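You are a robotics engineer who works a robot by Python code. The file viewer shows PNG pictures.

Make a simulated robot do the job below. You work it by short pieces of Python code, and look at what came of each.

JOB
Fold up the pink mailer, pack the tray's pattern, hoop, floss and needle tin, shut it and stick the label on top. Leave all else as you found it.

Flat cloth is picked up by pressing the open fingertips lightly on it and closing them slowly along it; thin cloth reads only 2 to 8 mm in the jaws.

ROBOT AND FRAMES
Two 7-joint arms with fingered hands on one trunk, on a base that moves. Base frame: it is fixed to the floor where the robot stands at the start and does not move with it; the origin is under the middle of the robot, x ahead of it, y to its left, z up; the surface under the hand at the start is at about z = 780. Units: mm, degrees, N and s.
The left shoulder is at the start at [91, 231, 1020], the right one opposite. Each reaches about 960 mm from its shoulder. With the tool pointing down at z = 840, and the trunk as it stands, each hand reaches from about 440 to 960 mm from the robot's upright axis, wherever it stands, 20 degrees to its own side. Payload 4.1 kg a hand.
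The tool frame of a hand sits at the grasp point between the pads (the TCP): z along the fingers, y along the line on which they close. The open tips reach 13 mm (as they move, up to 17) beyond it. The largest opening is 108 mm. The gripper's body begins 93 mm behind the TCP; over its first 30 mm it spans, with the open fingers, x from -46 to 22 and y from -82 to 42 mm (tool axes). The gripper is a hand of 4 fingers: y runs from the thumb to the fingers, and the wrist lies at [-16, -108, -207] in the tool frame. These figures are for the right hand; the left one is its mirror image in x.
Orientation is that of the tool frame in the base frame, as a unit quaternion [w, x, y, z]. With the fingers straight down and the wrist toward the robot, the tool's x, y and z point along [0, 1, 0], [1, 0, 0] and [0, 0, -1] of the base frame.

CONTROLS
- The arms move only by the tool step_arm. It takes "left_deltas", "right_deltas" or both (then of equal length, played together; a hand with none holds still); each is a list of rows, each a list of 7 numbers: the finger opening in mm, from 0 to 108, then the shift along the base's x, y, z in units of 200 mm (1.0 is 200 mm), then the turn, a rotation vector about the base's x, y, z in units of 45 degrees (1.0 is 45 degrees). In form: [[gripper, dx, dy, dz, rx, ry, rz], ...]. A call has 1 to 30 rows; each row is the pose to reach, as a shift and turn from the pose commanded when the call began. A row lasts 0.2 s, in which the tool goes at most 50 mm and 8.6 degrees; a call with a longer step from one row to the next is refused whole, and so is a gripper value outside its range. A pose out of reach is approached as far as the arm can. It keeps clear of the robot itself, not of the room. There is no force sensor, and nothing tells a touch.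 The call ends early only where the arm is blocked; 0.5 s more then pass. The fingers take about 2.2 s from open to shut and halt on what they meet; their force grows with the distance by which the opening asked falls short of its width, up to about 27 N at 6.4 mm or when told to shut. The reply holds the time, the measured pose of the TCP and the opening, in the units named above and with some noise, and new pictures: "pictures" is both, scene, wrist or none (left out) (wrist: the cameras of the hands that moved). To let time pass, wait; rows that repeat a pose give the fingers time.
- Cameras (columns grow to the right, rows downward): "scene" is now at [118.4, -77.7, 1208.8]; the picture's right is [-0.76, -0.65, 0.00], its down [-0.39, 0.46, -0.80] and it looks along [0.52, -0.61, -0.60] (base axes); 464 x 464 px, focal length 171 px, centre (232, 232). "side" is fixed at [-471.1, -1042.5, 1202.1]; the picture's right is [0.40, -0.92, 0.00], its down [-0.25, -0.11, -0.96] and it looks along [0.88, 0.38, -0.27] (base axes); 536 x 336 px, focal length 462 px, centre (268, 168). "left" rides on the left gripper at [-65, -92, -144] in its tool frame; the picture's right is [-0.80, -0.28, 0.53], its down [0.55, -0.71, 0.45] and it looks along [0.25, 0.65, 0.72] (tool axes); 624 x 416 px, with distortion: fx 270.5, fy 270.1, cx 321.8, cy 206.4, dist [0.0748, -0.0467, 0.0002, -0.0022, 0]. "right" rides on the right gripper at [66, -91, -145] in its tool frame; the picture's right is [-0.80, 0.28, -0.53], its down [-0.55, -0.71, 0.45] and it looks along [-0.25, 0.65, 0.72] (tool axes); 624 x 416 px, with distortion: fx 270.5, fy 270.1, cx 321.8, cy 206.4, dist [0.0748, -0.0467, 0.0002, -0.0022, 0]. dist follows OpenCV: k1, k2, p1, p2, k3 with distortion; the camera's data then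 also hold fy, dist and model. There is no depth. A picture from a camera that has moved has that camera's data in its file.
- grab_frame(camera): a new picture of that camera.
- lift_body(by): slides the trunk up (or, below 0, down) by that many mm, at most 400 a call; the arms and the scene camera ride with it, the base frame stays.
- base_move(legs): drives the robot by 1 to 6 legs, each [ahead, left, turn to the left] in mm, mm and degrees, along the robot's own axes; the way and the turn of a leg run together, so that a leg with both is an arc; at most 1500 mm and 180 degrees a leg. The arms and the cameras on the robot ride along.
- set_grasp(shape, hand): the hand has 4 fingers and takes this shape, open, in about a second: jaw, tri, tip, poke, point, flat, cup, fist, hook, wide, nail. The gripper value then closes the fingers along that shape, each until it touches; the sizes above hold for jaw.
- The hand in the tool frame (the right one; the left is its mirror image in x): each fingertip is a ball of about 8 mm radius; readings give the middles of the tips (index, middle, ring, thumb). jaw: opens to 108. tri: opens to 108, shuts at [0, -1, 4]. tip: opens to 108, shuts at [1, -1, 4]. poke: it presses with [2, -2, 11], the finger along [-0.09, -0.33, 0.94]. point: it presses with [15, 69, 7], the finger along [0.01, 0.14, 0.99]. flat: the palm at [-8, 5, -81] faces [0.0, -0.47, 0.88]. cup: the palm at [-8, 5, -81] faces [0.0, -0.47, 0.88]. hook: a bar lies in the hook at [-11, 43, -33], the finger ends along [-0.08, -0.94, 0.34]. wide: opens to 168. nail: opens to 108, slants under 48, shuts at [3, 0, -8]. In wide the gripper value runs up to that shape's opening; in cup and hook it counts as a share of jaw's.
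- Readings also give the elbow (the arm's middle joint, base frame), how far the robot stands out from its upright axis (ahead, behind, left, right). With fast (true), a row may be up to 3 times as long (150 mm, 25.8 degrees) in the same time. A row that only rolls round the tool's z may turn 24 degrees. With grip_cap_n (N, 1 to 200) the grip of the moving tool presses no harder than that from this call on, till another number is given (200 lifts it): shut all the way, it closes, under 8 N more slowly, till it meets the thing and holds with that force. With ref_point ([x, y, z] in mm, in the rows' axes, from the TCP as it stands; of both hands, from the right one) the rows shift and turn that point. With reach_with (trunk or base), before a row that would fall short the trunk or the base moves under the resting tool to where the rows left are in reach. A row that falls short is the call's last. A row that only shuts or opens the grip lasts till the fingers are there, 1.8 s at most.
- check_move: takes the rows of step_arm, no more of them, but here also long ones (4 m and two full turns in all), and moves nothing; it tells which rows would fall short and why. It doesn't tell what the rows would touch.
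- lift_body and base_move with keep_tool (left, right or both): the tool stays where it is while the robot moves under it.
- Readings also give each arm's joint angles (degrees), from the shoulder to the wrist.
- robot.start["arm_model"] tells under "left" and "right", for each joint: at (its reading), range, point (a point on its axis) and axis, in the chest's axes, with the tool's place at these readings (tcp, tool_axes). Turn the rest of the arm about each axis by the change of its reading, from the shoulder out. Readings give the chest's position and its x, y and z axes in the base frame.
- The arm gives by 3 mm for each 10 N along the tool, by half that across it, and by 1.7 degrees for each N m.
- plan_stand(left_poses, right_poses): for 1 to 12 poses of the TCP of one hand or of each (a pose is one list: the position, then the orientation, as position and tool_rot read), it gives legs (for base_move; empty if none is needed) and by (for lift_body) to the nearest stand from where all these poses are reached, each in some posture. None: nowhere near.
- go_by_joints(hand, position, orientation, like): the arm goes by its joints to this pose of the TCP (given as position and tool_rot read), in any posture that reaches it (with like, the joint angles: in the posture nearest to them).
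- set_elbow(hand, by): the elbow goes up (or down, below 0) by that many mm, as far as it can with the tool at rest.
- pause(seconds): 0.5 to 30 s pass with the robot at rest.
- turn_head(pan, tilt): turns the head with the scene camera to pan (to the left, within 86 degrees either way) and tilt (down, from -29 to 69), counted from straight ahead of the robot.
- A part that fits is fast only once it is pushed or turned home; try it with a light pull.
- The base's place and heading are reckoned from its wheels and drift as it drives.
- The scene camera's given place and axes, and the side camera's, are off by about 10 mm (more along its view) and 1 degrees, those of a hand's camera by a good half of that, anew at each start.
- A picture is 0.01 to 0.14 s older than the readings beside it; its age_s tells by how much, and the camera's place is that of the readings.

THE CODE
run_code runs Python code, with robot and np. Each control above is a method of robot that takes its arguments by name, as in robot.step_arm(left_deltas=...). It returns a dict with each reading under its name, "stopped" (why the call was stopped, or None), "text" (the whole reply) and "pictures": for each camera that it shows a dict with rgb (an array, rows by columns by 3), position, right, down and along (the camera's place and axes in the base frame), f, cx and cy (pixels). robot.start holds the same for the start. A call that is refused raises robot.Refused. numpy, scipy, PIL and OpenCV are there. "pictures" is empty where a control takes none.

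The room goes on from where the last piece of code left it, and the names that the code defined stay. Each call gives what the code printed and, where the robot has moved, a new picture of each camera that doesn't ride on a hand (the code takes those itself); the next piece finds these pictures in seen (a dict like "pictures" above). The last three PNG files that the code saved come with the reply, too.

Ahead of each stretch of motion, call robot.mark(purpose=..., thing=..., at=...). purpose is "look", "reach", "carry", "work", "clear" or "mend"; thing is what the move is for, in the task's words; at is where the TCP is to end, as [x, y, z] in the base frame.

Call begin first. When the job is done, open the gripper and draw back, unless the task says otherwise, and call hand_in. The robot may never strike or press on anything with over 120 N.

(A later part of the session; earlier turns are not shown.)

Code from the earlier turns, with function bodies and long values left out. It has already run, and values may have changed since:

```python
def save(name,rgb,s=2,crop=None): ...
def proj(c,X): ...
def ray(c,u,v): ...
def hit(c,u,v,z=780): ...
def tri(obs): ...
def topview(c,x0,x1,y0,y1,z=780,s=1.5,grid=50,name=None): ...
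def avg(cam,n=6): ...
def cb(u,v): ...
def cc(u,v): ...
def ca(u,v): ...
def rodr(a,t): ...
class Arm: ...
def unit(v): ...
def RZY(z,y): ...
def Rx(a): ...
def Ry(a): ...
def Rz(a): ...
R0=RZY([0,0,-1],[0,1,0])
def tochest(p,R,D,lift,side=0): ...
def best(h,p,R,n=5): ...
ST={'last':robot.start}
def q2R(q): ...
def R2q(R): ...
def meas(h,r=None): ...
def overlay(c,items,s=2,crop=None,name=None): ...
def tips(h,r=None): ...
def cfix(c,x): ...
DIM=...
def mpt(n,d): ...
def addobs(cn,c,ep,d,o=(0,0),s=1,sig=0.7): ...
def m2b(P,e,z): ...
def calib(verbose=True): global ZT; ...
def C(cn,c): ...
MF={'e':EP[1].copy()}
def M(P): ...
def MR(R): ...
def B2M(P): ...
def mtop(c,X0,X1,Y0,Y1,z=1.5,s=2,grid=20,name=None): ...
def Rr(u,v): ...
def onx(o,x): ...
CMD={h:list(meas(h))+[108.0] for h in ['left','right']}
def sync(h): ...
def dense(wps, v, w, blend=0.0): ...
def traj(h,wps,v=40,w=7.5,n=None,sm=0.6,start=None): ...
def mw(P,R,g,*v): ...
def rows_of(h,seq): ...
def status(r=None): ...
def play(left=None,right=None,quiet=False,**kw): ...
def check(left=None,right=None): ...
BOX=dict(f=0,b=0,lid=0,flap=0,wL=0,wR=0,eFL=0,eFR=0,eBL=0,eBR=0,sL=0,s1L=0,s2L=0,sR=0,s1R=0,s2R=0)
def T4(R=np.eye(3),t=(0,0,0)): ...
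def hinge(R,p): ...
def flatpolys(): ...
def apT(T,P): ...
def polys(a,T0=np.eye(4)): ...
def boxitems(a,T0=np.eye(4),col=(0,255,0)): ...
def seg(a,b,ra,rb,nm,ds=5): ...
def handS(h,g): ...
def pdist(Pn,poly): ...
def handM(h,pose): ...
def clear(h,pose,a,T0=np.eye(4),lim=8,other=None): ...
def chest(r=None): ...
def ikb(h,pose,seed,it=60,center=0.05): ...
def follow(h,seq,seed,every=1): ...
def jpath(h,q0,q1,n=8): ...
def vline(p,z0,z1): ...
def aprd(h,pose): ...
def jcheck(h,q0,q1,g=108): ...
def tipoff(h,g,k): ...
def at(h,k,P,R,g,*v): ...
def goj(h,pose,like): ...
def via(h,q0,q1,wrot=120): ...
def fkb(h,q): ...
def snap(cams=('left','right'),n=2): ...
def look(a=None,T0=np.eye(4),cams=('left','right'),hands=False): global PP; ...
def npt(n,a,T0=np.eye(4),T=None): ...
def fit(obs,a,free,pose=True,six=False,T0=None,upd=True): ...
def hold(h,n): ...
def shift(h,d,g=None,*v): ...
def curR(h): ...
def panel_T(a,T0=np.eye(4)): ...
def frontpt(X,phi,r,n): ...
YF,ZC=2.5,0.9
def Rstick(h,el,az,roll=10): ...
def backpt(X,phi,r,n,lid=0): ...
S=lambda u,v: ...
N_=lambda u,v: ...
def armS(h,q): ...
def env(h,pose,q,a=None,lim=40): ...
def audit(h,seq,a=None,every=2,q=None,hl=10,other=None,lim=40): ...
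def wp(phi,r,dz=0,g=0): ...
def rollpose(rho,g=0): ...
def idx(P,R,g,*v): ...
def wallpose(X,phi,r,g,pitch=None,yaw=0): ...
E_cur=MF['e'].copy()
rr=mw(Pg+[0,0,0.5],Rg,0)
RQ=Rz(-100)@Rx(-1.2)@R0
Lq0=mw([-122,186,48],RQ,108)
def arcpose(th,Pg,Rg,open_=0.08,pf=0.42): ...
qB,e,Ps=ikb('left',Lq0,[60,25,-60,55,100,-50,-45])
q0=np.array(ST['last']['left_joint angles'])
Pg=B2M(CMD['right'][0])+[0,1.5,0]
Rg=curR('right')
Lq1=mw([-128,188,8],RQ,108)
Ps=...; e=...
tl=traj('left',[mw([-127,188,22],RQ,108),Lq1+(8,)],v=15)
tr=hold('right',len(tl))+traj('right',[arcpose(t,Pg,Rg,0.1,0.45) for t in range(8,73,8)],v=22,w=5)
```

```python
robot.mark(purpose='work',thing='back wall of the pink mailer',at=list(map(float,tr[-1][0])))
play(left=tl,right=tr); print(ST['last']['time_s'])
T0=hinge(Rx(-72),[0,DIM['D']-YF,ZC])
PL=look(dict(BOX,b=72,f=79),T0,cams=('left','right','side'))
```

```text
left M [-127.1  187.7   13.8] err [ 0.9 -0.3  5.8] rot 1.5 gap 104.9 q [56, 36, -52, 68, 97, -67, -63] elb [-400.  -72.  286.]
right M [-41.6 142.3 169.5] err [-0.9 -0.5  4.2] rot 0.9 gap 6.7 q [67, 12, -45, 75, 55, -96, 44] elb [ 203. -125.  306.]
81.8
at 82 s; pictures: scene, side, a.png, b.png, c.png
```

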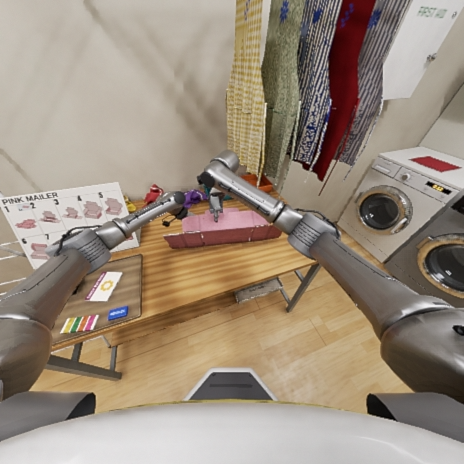

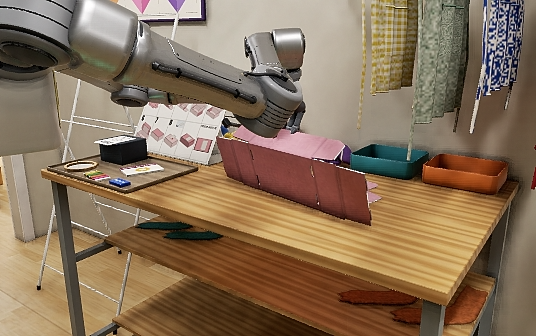

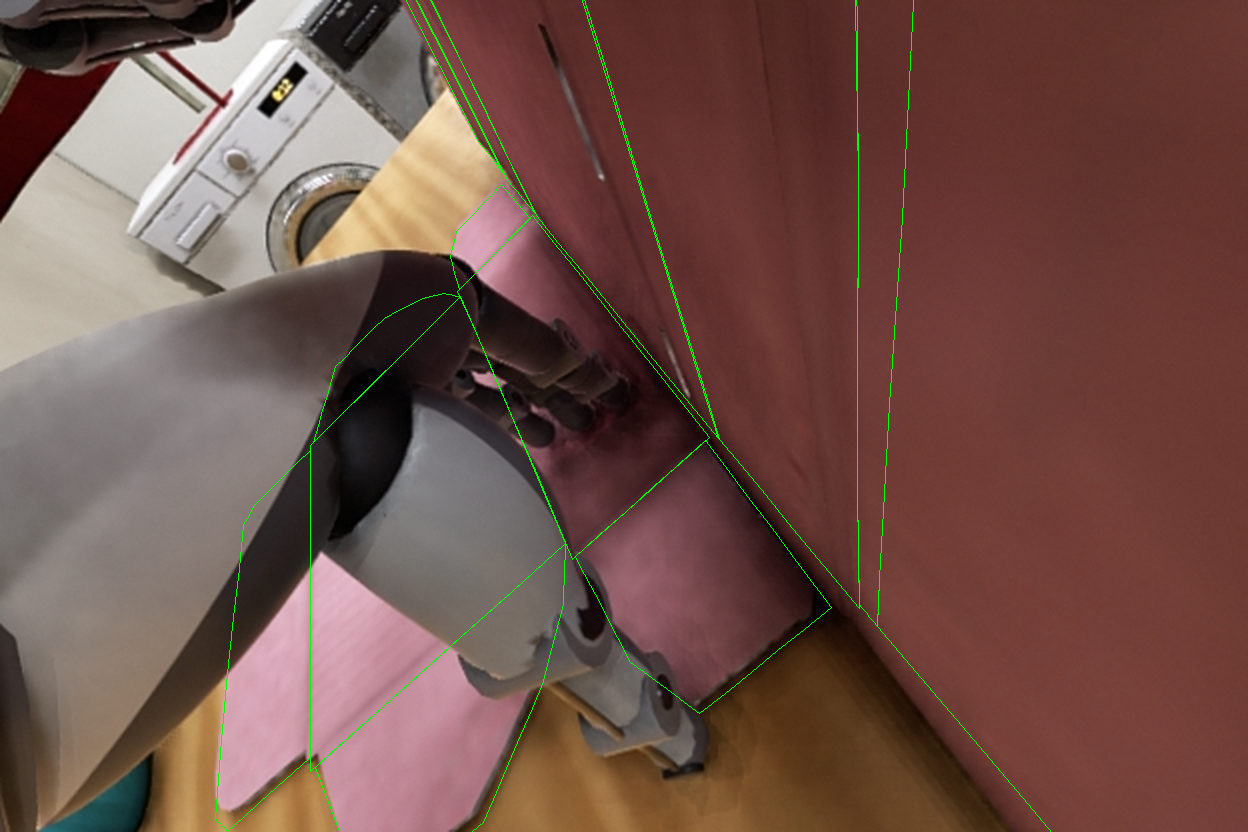

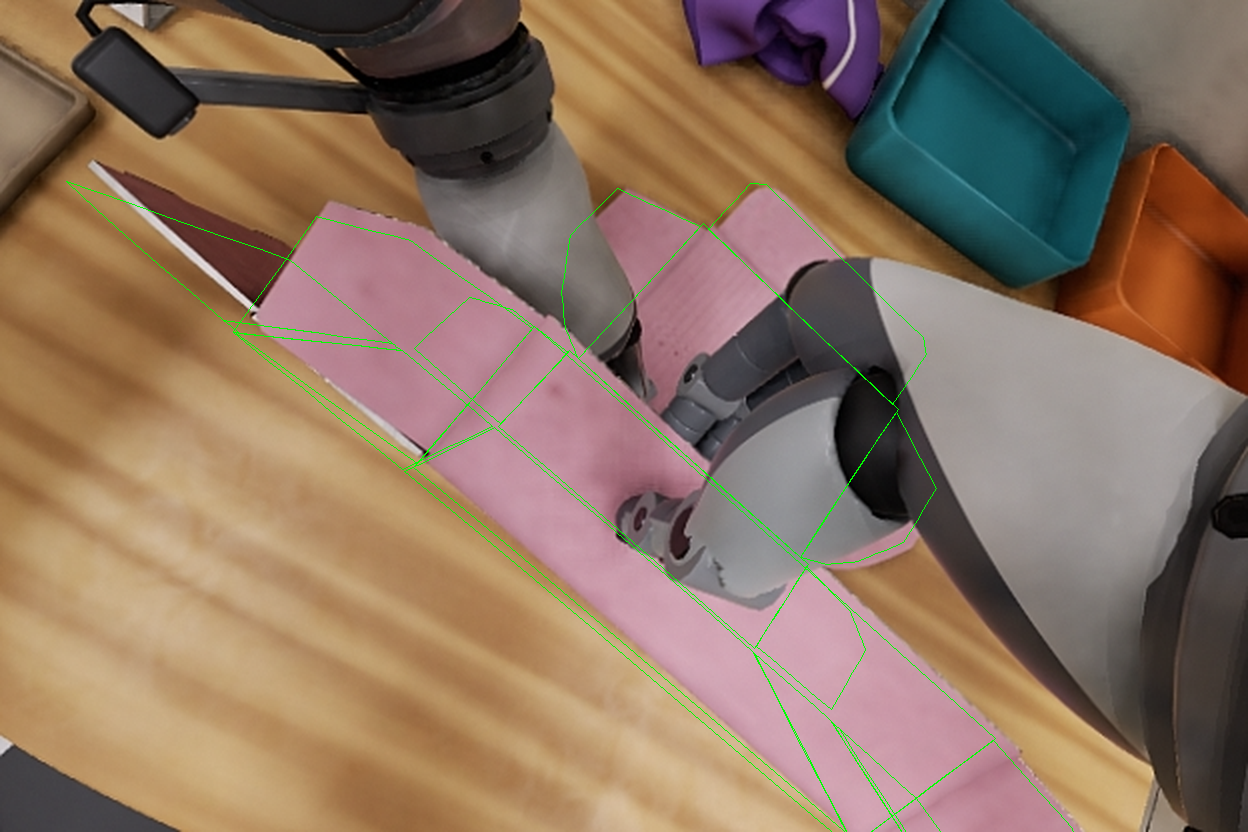

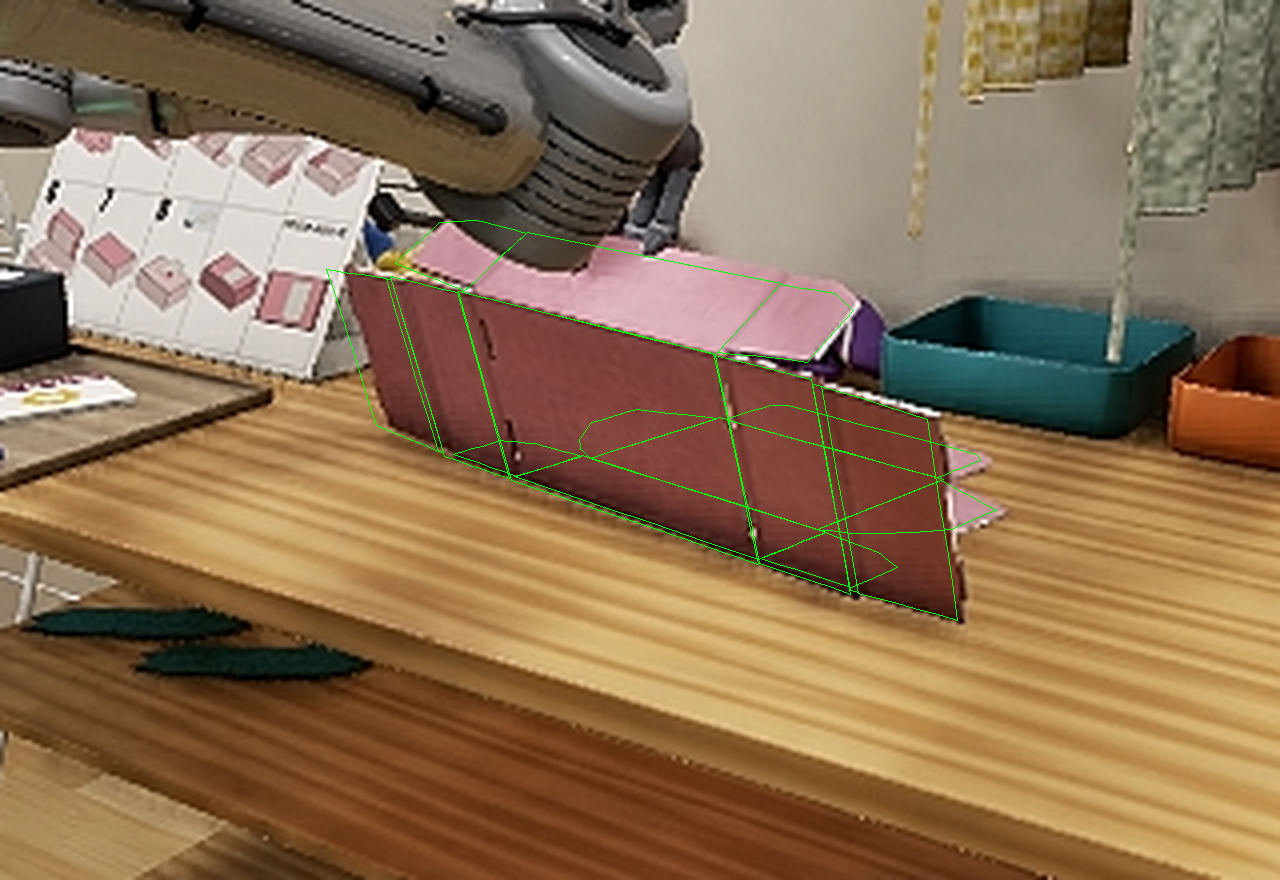

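```python
th=72
hy=DIM['D']-YF
Tfl=hinge(Rx(-th),[0,hy,ZC])
a=dict(BOX); a['b']=th; a['f']=85
look(a,Tfl,cams=('left','right','side'),hands=True);
```

```text
at 82 s; pictures: a.png, b.png, c.png
```

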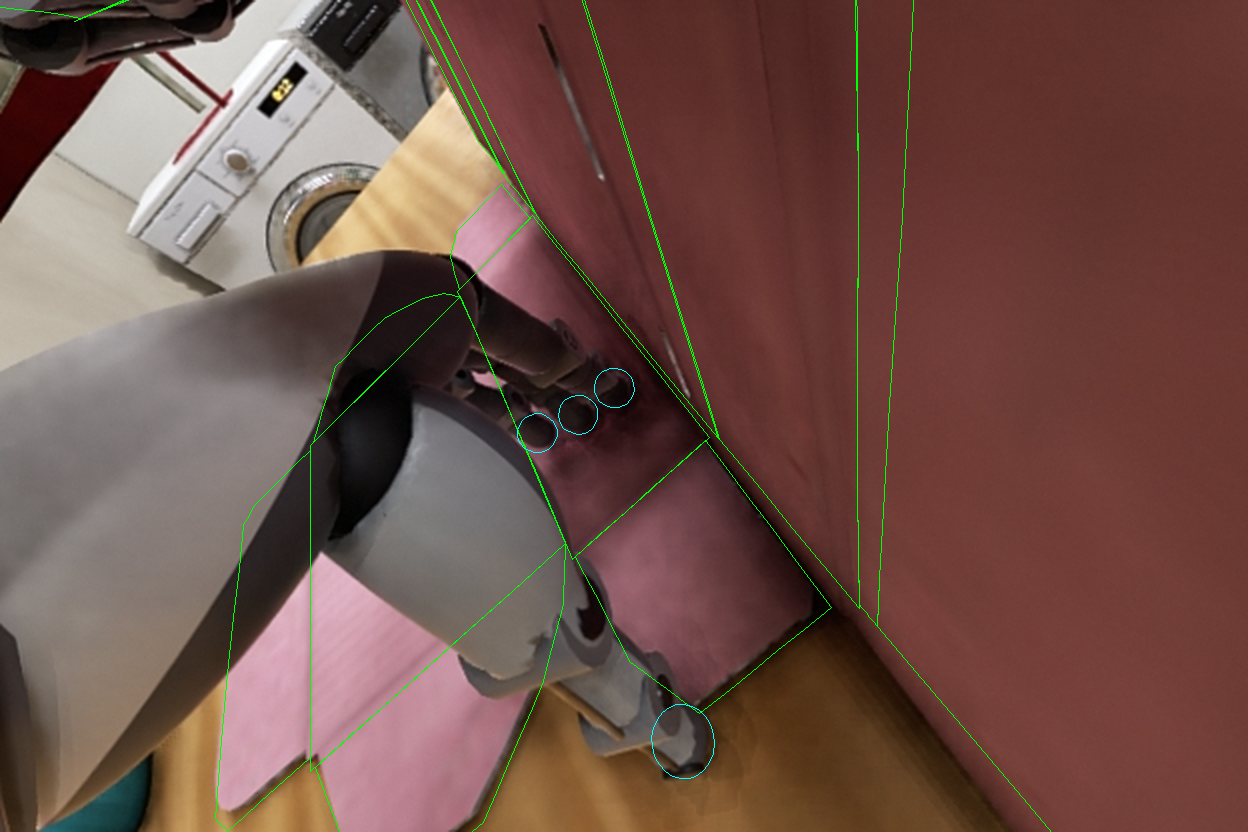

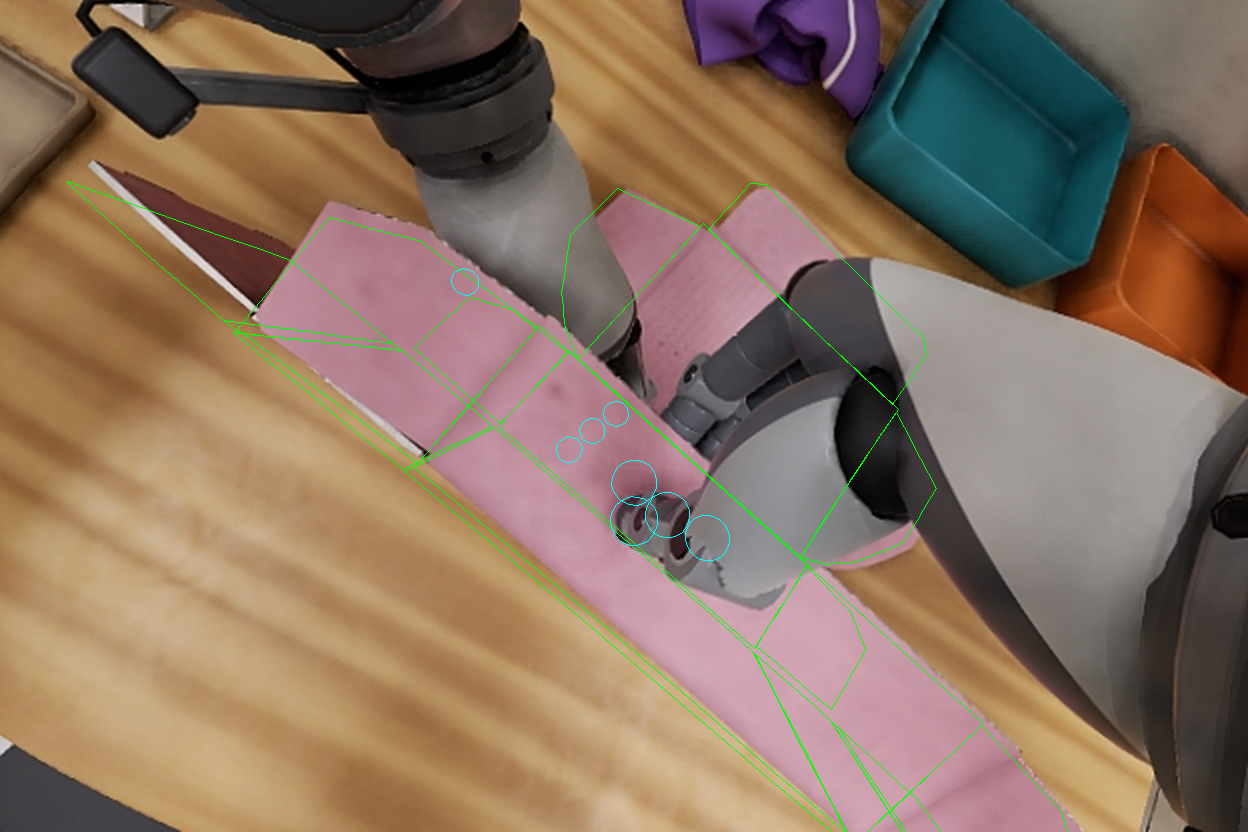

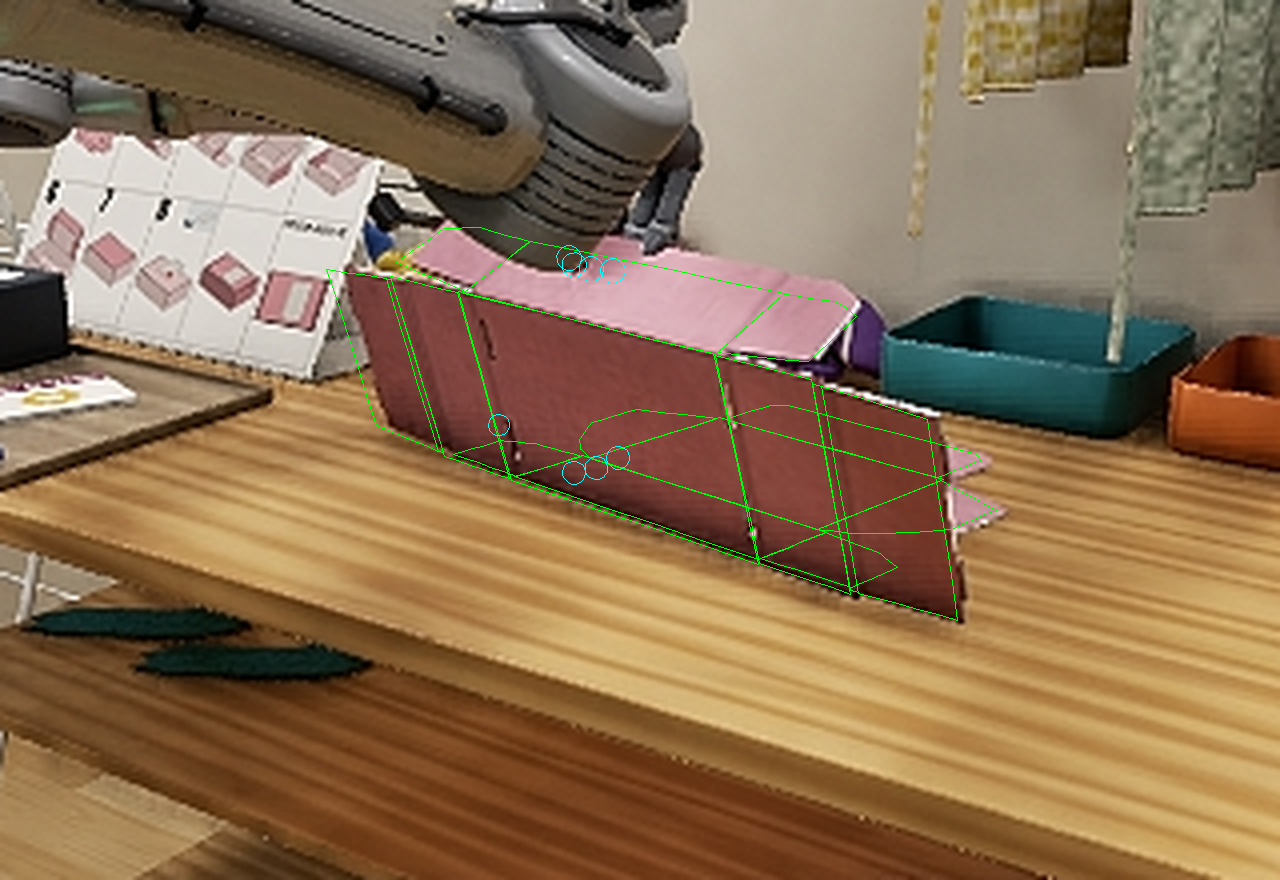

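```python
robot.mark(purpose='work',thing='pink mailer: back wall crease',at=list(map(float,CMD['right'][0])))
ST['last']=robot.pause(seconds=3)
wps=[arcpose(t,Pg,Rg,0.1,0.45) for t in np.linspace(72,0,13)[1:]]
seq=traj('right',wps,v=26,w=5)
print(len(seq))
robot.mark(purpose='work',thing='pink mailer: lay the floor back down',at=list(map(float,seq[-1][0])))
play(right=seq)
a=dict(BOX); a['f']=85
look(a,cams=('left','right','side'),hands=True);
```

```text
9
left M [-126.6  187.6   13.6] err [ 1.4 -0.4  5.6] rot 1.6 gap 105.2 q [56, 36, -52, 68, 97, -67, -63] elb [-405.  -70.  288.]
right M [-43.2  -2.2  48. ] err [-2.5  1.3  1.1] rot 0.4 gap 6.5 q [36, 22, -68, 116, 2, -84, 65] elb [ 298. -267.  150.]
at 87 s; pictures: scene, side, a.png, b.png, c.png
```

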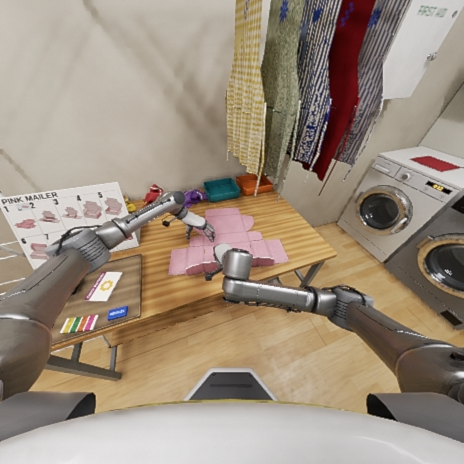

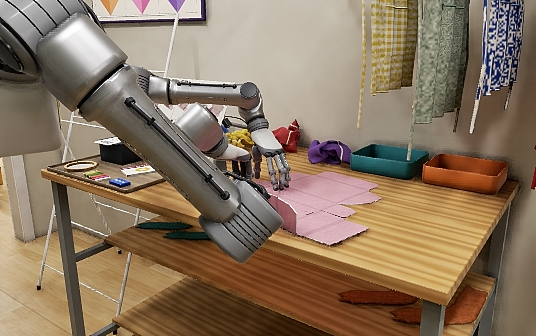

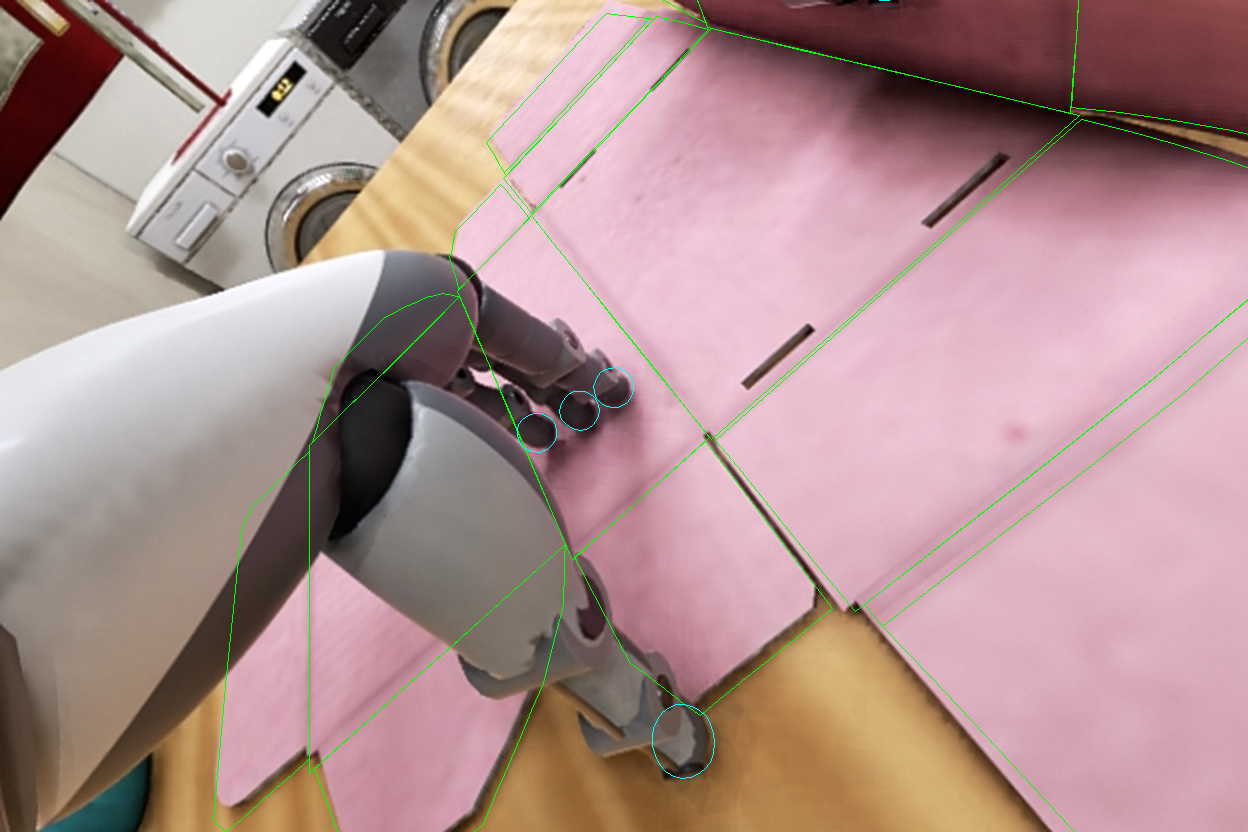

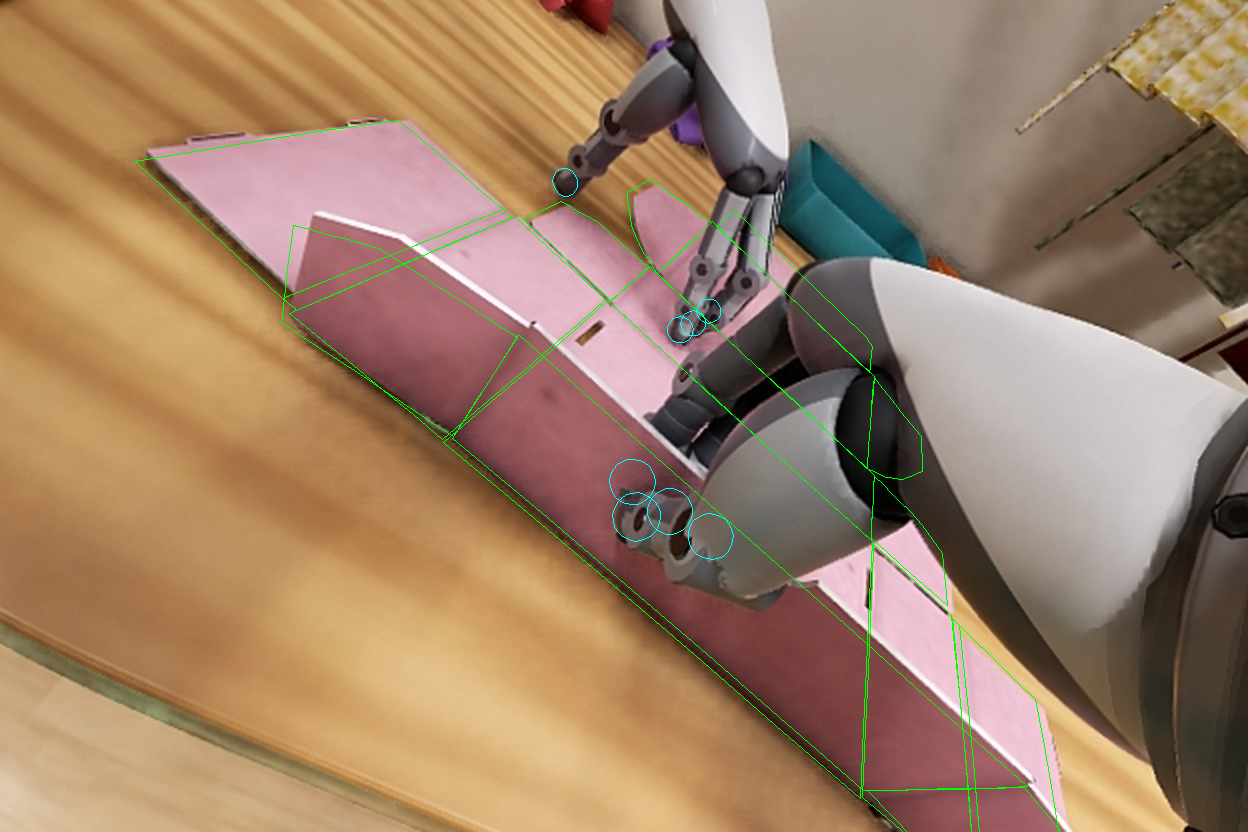

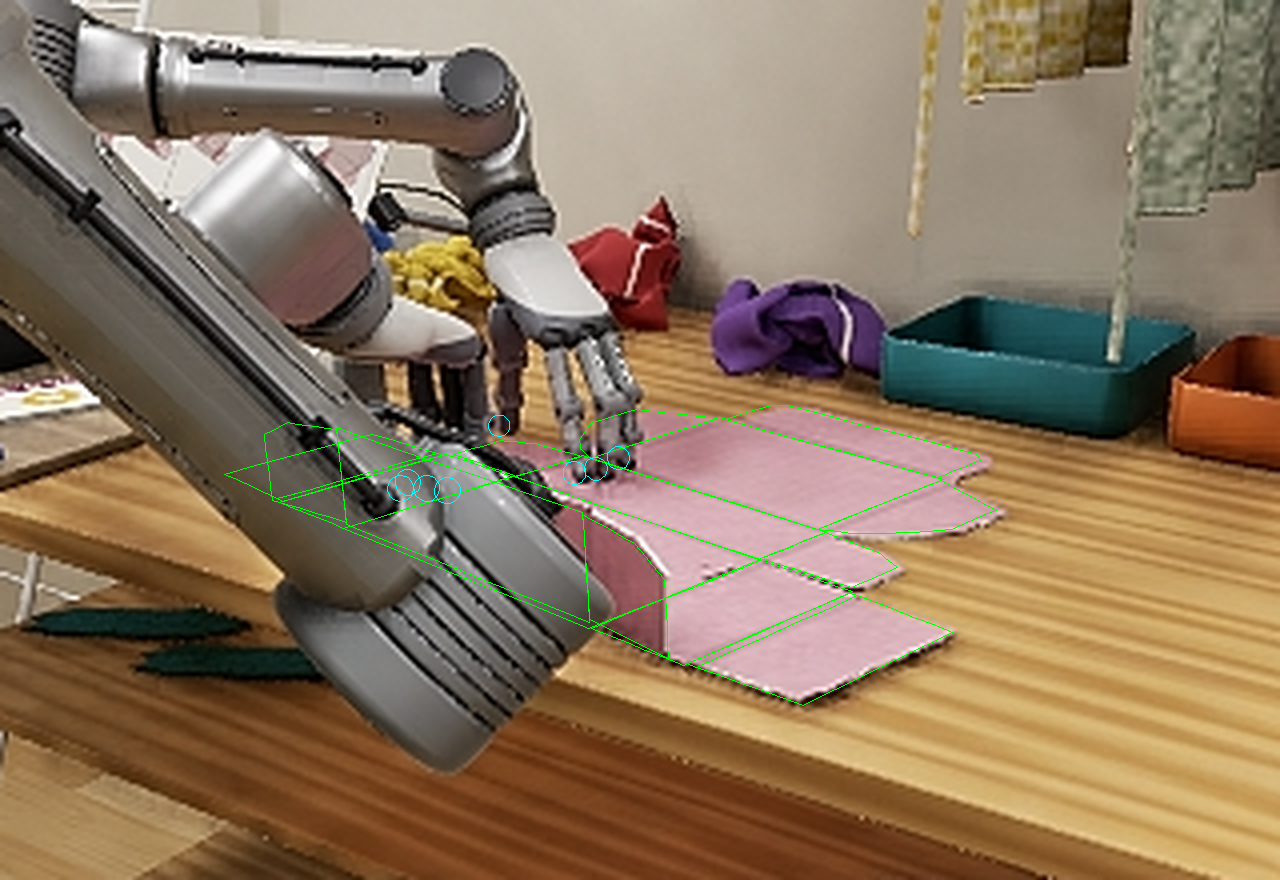

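```python
BOX['f']=85; BOX['sL']=3
Rpin=mw([-78,-20,9.5],Rx(-3)@R0,108)
for phi in (120,128,134,138,142):
    a=dict(BOX); a['b']=phi
    print(phi,{str(k):v for k,v in clear('right',Rpin,a,lim=15).items()})
sR=traj('right',[mw([-48,-6,42],Rx(2)@R0,35),mw([-70,-18,26],Rx(-2)@R0,100),mw([-76,-20,20],Rx(-3)@R0,108,5),Rpin+(5,)],v=20)
audit('right',sR,BOX,every=3)
BK2=[(28,9,-118,110,13,26,-5),(42,9,-106,88,11,24,4),(58,5,-100,74,10,24,12),(75,2,-97,63,9,25,15),(92,0,-95,62,8.5,28,12),(106,0,-93,62,8,32,6),(118,0,-92,62,8,35,0),(128,0,-92,62,8,38,-4),(135,0,-92,62,8,40,-6)]
q=np.array([30,30,-50,90,20,-20,-20.])
for k in BK2:
    phi,lid,X,r,n,el,az=k
    p=at('left','thumb',backpt(X,phi,r,n,lid),Rstick('left',el,az),108)
    a=dict(BOX); a['b']=phi; a['lid']=lid
    q,e,Ps=ikb('left',p,q if phi>28 else ST['last']['left_joint angles'])
    print(phi,B2M(p[0]).round(),q.round(),round(e,1),env('left',p,q,a),{str(k):v for k,v in clear('left',p,a,lim=10,other=Rpin).items()})
```

```text
120 {'floor/index': -7.6, 'floor/middle': -7.4, 'floor/ring': -3.3, 'f/palm': 14.2, 'f/ring': 14.7, 'table/index': -6.0, 'table/middle': -5.8, 'table/ring': -1.7, 'table/thumb': 2.2}
128 {'floor/index': -7.6, 'floor/middle': -7.4, 'floor/ring': -3.3, 'f/palm': 14.2, 'f/ring': 14.7, 'table/index': -6.0, 'table/middle': -5.8, 'table/ring': -1.7, 'table/thumb': 2.2}
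134 {'floor/index': -7.6, 'floor/middle': -7.4, 'floor/ring': -3.3, 'f/palm': 14.2, 'f/ring': 14.7, 'lid/palm': 13.2, 'flap/palm': 10.1, 'flap/wrist': 8.1, 'table/index': -6.0, 'table/middle': -5.8, 'table/ring': -1.7, 'table/thumb': 2.2}
138 {'floor/index': -7.6, 'floor/middle': -7.4, 'floor/ring': -3.3, 'f/palm': 14.2, 'f/ring': 14.7, 'lid/index': 11.9, 'lid/middle': 9.5, 'lid/palm': 1.2, 'lid/ring': 12.7, 'flap/palm': -8.4, 'flap/wrist': -10.4, 'wL/palm': 8.0, 'table/index': -6.0, 'table/middle': -5.8, 'table/ring': -1.7, 'table/thumb': 2.2}
142 {'floor/index': -7.6, 'floor/middle': -7.4, 'floor/ring': -3.3, 'f/palm': 14.2, 'f/ring': 14.7, 'lid/index': 1.0, 'lid/middle': -1.4, 'lid/palm': -11.0, 'lid/ring': 1.4, 'flap/cam': 3.0, 'flap/palm': -27.4, 'flap/wrist': -24.8, 'wL/index': 7.5, 'wL/palm': 0.8, 'table/index': -6.0, 'table/middle': -5.8, 'table/ring': -1.7, 'table/thumb': 2.2}
0 [-42.  -4.  46.] 4 [36, 22, -68, 116, 3, -85, 66]  {} {'f/index': -2.7, 'f/middle': 0.5, 'f/ring': 3.4, 'f/thumb': 4.3}
3 [-48.  -6.  42.] 35 [37, 17, -67, 113, 4, -94, 71]  {} {}
6 [-59. -12.  34.] 66 [38, 16, -68, 112, 5, -95, 73]  {} {}
9 [-69. -17.  27.] 97 [39, 15, -69, 111, 8, -95, 75]  {} {}
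12 [-77. -20.  16.] 108 [40, 15, -71, 109, 9, -94, 77]  {} {'floor/index': -1.1, 'floor/middle': -0.9, 'floor/ring': 3.1, 'table/index': 0.5, 'table/middle': 0.7, 'table/ring': 4.7, 'table/thumb': 8.6}
14 [-78. -20.  10.] 108 [41, 15, -73, 108, 10, -93, 78]  {} {'floor/index': -7.6, 'floor/middle': -7.4, 'floor/ring': -3.3, 'table/index': -6.0, 'table/middle': -5.8, 'table/ring': -1.7, 'table/thumb': 2.2}
28 [-128.  307.   69.] [ 52.  45. -72.  73. 118.  16.  21.] 0.0 {} {'wL/thumb': -11.1}
42 [-108.  279.   76.] [ 44.  42. -63.  74.  70.  10.  58.] 0.0 {} {'lid/thumb': 2.3, 'wL/thumb': -11.5}
58 [-94. 254.  81.] [ 50.  45. -78.  73.  59.  20.  77.] 0.0 {} {'b/thumb': 1.6, 'lid/thumb': 0.5, 'wL/thumb': -4.5, 'eBL/thumb': 5.0}
75 [-87. 231.  81.] [ 49.  46. -77.  76.  54.  19.  79.] 0.0 {} {'b/thumb': 0.1, 'lid/thumb': 1.1, 'wL/thumb': 0.9, 'eBL/thumb': 1.5}
92 [-87. 212.  85.] [ 38.  45. -59.  86.  56.   3.  65.] 0.0 {} {'b/thumb': -0.4, 'lid/thumb': 1.7, 'wL/thumb': 1.7, 'eBL/thumb': 2.8}
106 [-90. 197.  85.] [ 24.  33. -33.  94.  45. -20.  55.] 0.0 {} {'b/thumb': -0.9, 'lid/thumb': 1.8, 'wL/thumb': 1.9, 'eBL/thumb': 3.8}
118 [-94. 184.  82.] [ 18.  25. -26.  99.  28. -28.  60.] 0.0 {'tray/fore': 39} {'b/thumb': -0.9, 'lid/thumb': 2.1, 'wL/cam': 7.5, 'wL/thumb': 2.7, 'eBL/thumb': 5.2}
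128 [-96. 174.  77.] [ 15.  22. -25. 101.  18. -33.  64.] 0.0 {'tray/fore': 38, 'box/fore': 25} {'b/thumb': -0.9, 'lid/thumb': 2.5, 'wL/thumb': 3.7, 'eBL/thumb': 6.6}
135 [-98. 168.  73.] [ 14.  21. -25. 102.  12. -35.  67.] 0.0 {'box/fore': 16} {'b/thumb': -0.9, 'lid/thumb': 2.9, 'wL/thumb': 4.6, 'eBL/thumb': 7.8}
at 87 s; pictures: none, as the robot has not moved
```

```python
robot.mark(purpose='work',thing='pink mailer: hold the floor down',at=list(map(float,Rpin[0])))
play(right=sR)
Lw=[mw([-130,186,40],RQ,108,14),mw([-170,190,100],Rz(12)@RQ,108,24),mw([-225,225,130],Rz(30)@RQ,108,30)]
a=dict(BOX); a['b']=36
sL=traj('left',Lw)
audit('left',sL,a,every=1,other=Rpin)
print(ST['last']['right_fingertips'])
```

```text
left M [-127.3  185.9   14.7] err [ 0.7 -2.1  6.7] rot 1.6 gap 105.1 q [56, 36, -52, 67, 97, -67, -63] elb [-401.  -73.  287.]
right M [-82.5 -21.7  15. ] err [-4.5 -1.7  5.5] rot 1.0 gap 101.3 q [36, 12, -68, 108, 4, -95, 72] elb [ 229. -263.  132.]
0 [-128.  188.   15.] 108 [56, 35, -53, 66, 96, -68, -63]  {} {'floor/index': 9.8, 'b/index': -8.7, 'b/middle': -7.9, 'b/ring': -8.3, 'lid/middle': 8.2, 'lid/ring': -9.5, 'eBL/thumb': -0.4, 'table/index': 1.3, 'table/middle': 1.5, 'table/ring': 5.5, 'table/thumb': 5.6}
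1 [-129.  187.   28.] 108 [57, 36, -53, 68, 96, -69, -61]  {} {'b/index': -2.4, 'b/middle': -9.1, 'b/ring': -8.8, 'lid/middle': 9.8, 'lid/ring': -8.0, 'eBL/thumb': 3.5}
2 [-134.  187.   43.] 108 [57, 38, -52, 71, 96, -69, -58]  {} {'b/index': 9.5, 'b/middle': -1.2, 'b/ring': -8.7, 'lid/ring': -7.3}
3 [-144.  187.   61.] 108 [57, 41, -51, 75, 95, -68, -54]  {} {'b/ring': 9.1, 'lid/ring': 3.5}
4 [-157.  189.   81.] 108 [56, 44, -51, 78, 95, -68, -48]  {} {}
5 [-173.  193.   98.] 108 [56, 46, -50, 81, 94, -67, -43]  {} {}
6 [-193.  205.  113.] 108 [56, 49, -49, 83, 92, -65, -37]  {} {}
7 [-214.  218.  124.] 108 [56, 51, -49, 83, 91, -63, -32]  {} {}
8 [-225.  225.  130.] 108 [55, 52, -48, 83, 89, -63, -28]  {} {}
[[8.7, 65.8, 2.0], [-10.1, 54.8, 3.1], [-28.7, 59.6, 0.4], [-6.5, -58.7, 2.9]]
at 91 s; pictures: scene, side
```

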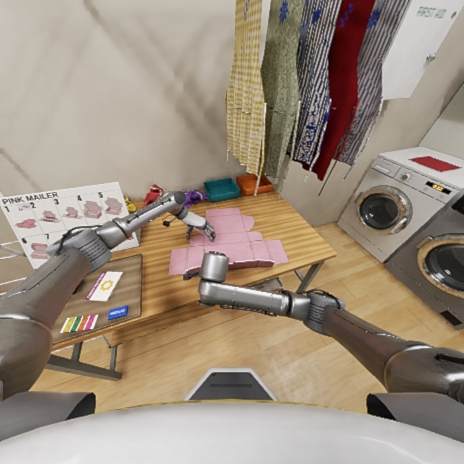

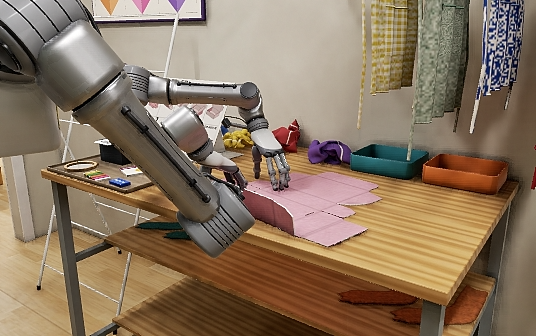

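```python
look(BOX,cams=('left','right','side'),hands=True); print(B2M(tips('right')))
```

```text
[[-91.1  44.   10.6]
 [-72.3  32.9  10. ]
 [-53.7  37.8  12.6]
 [-76.1 -80.5  14.2]]
at 91 s; pictures: a.png, b.png, c.png
```

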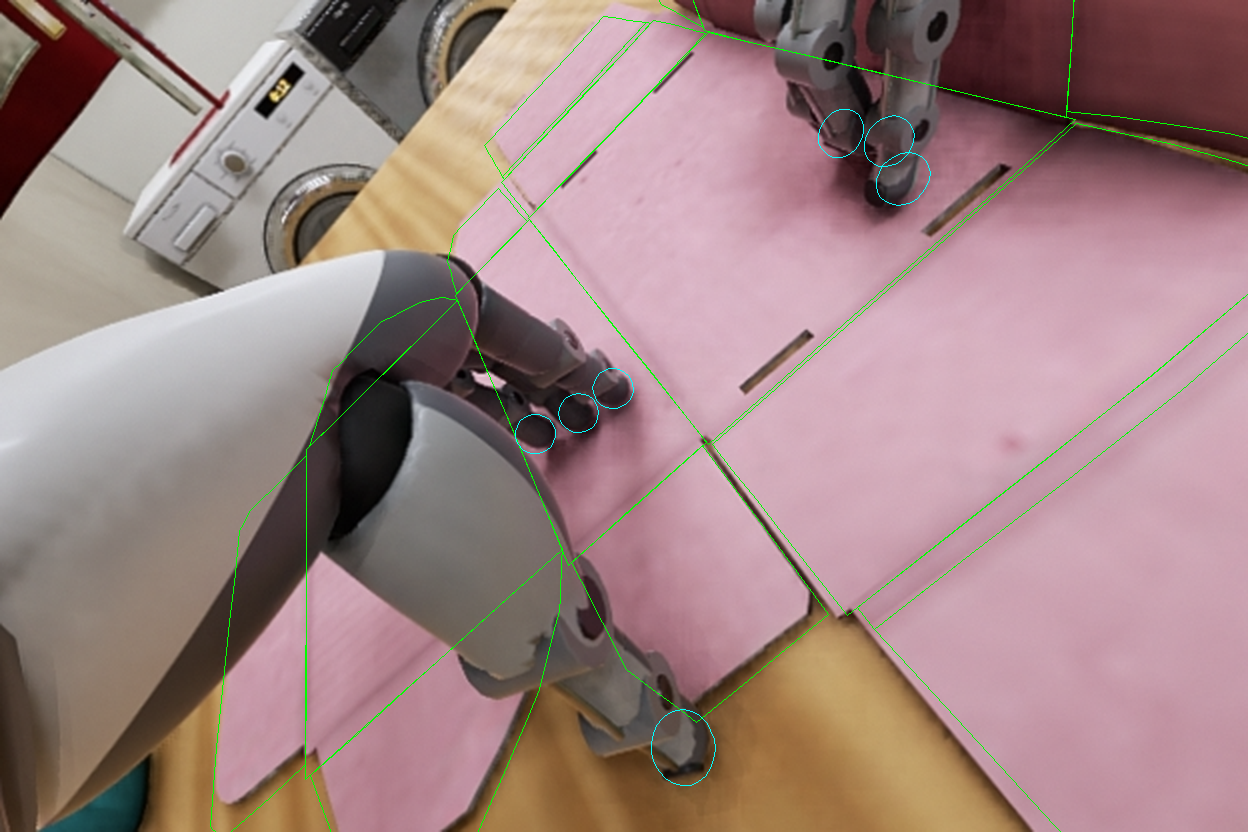

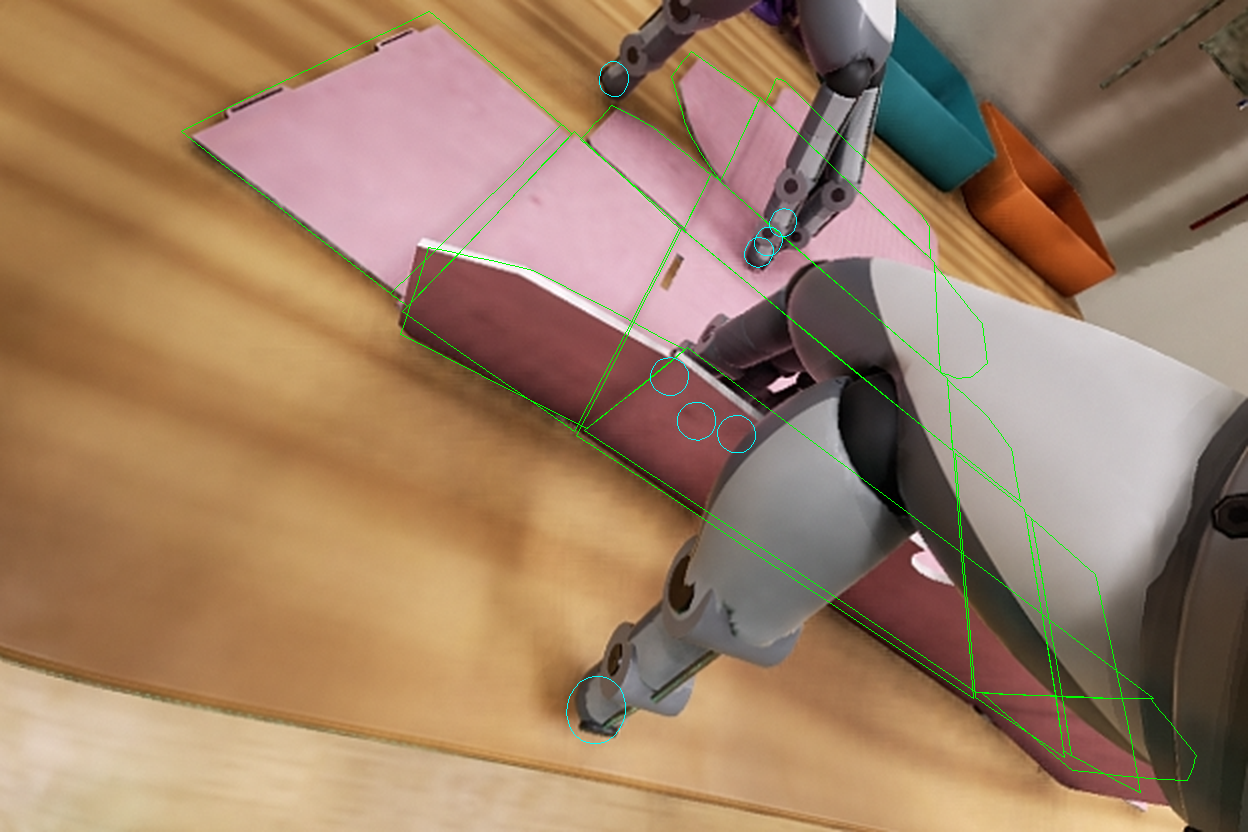

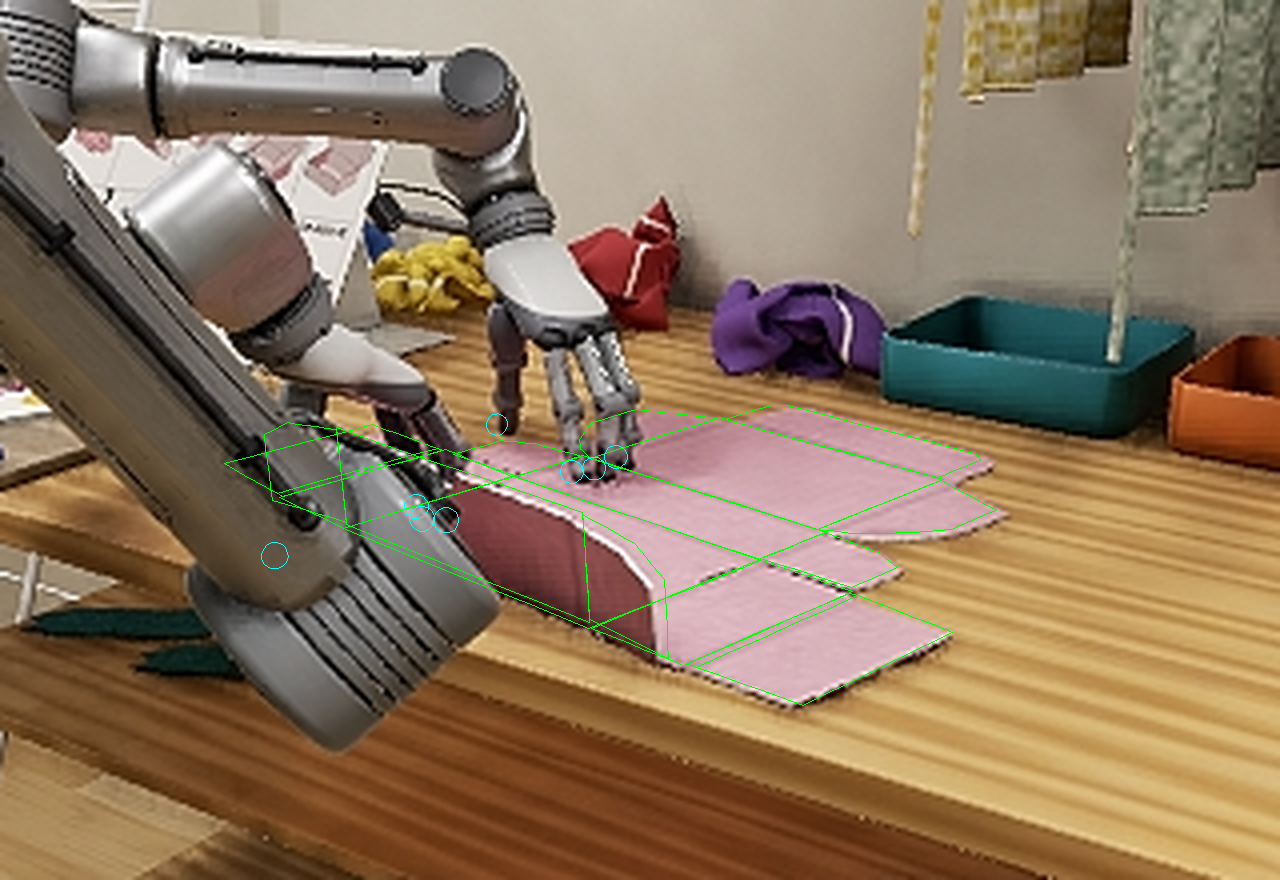

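```python
robot.mark(purpose='reach',thing='pink mailer: back wall from behind',at=list(map(float,sL[-1][0])))
play(left=sL)
a=dict(BOX); a['b']=36; a['f']=80
look(a,cams=('left','right','side'),hands=True);
```

```text
left M [-225.4  226.3  130. ] err [-0.4  1.3  0. ] rot 0.4 gap 105.2 q [56, 54, -49, 85, 91, -62, -28] elb [-500.  -95.  346.]
right M [-80.1 -17.4  16.7] err [-2.1  2.6  7.2] rot 1.8 gap 103.3 q [36, 12, -68, 108, 3, -95, 72] elb [ 231. -263.  127.]
at 93 s; pictures: scene, side, a.png, b.png, c.png
```

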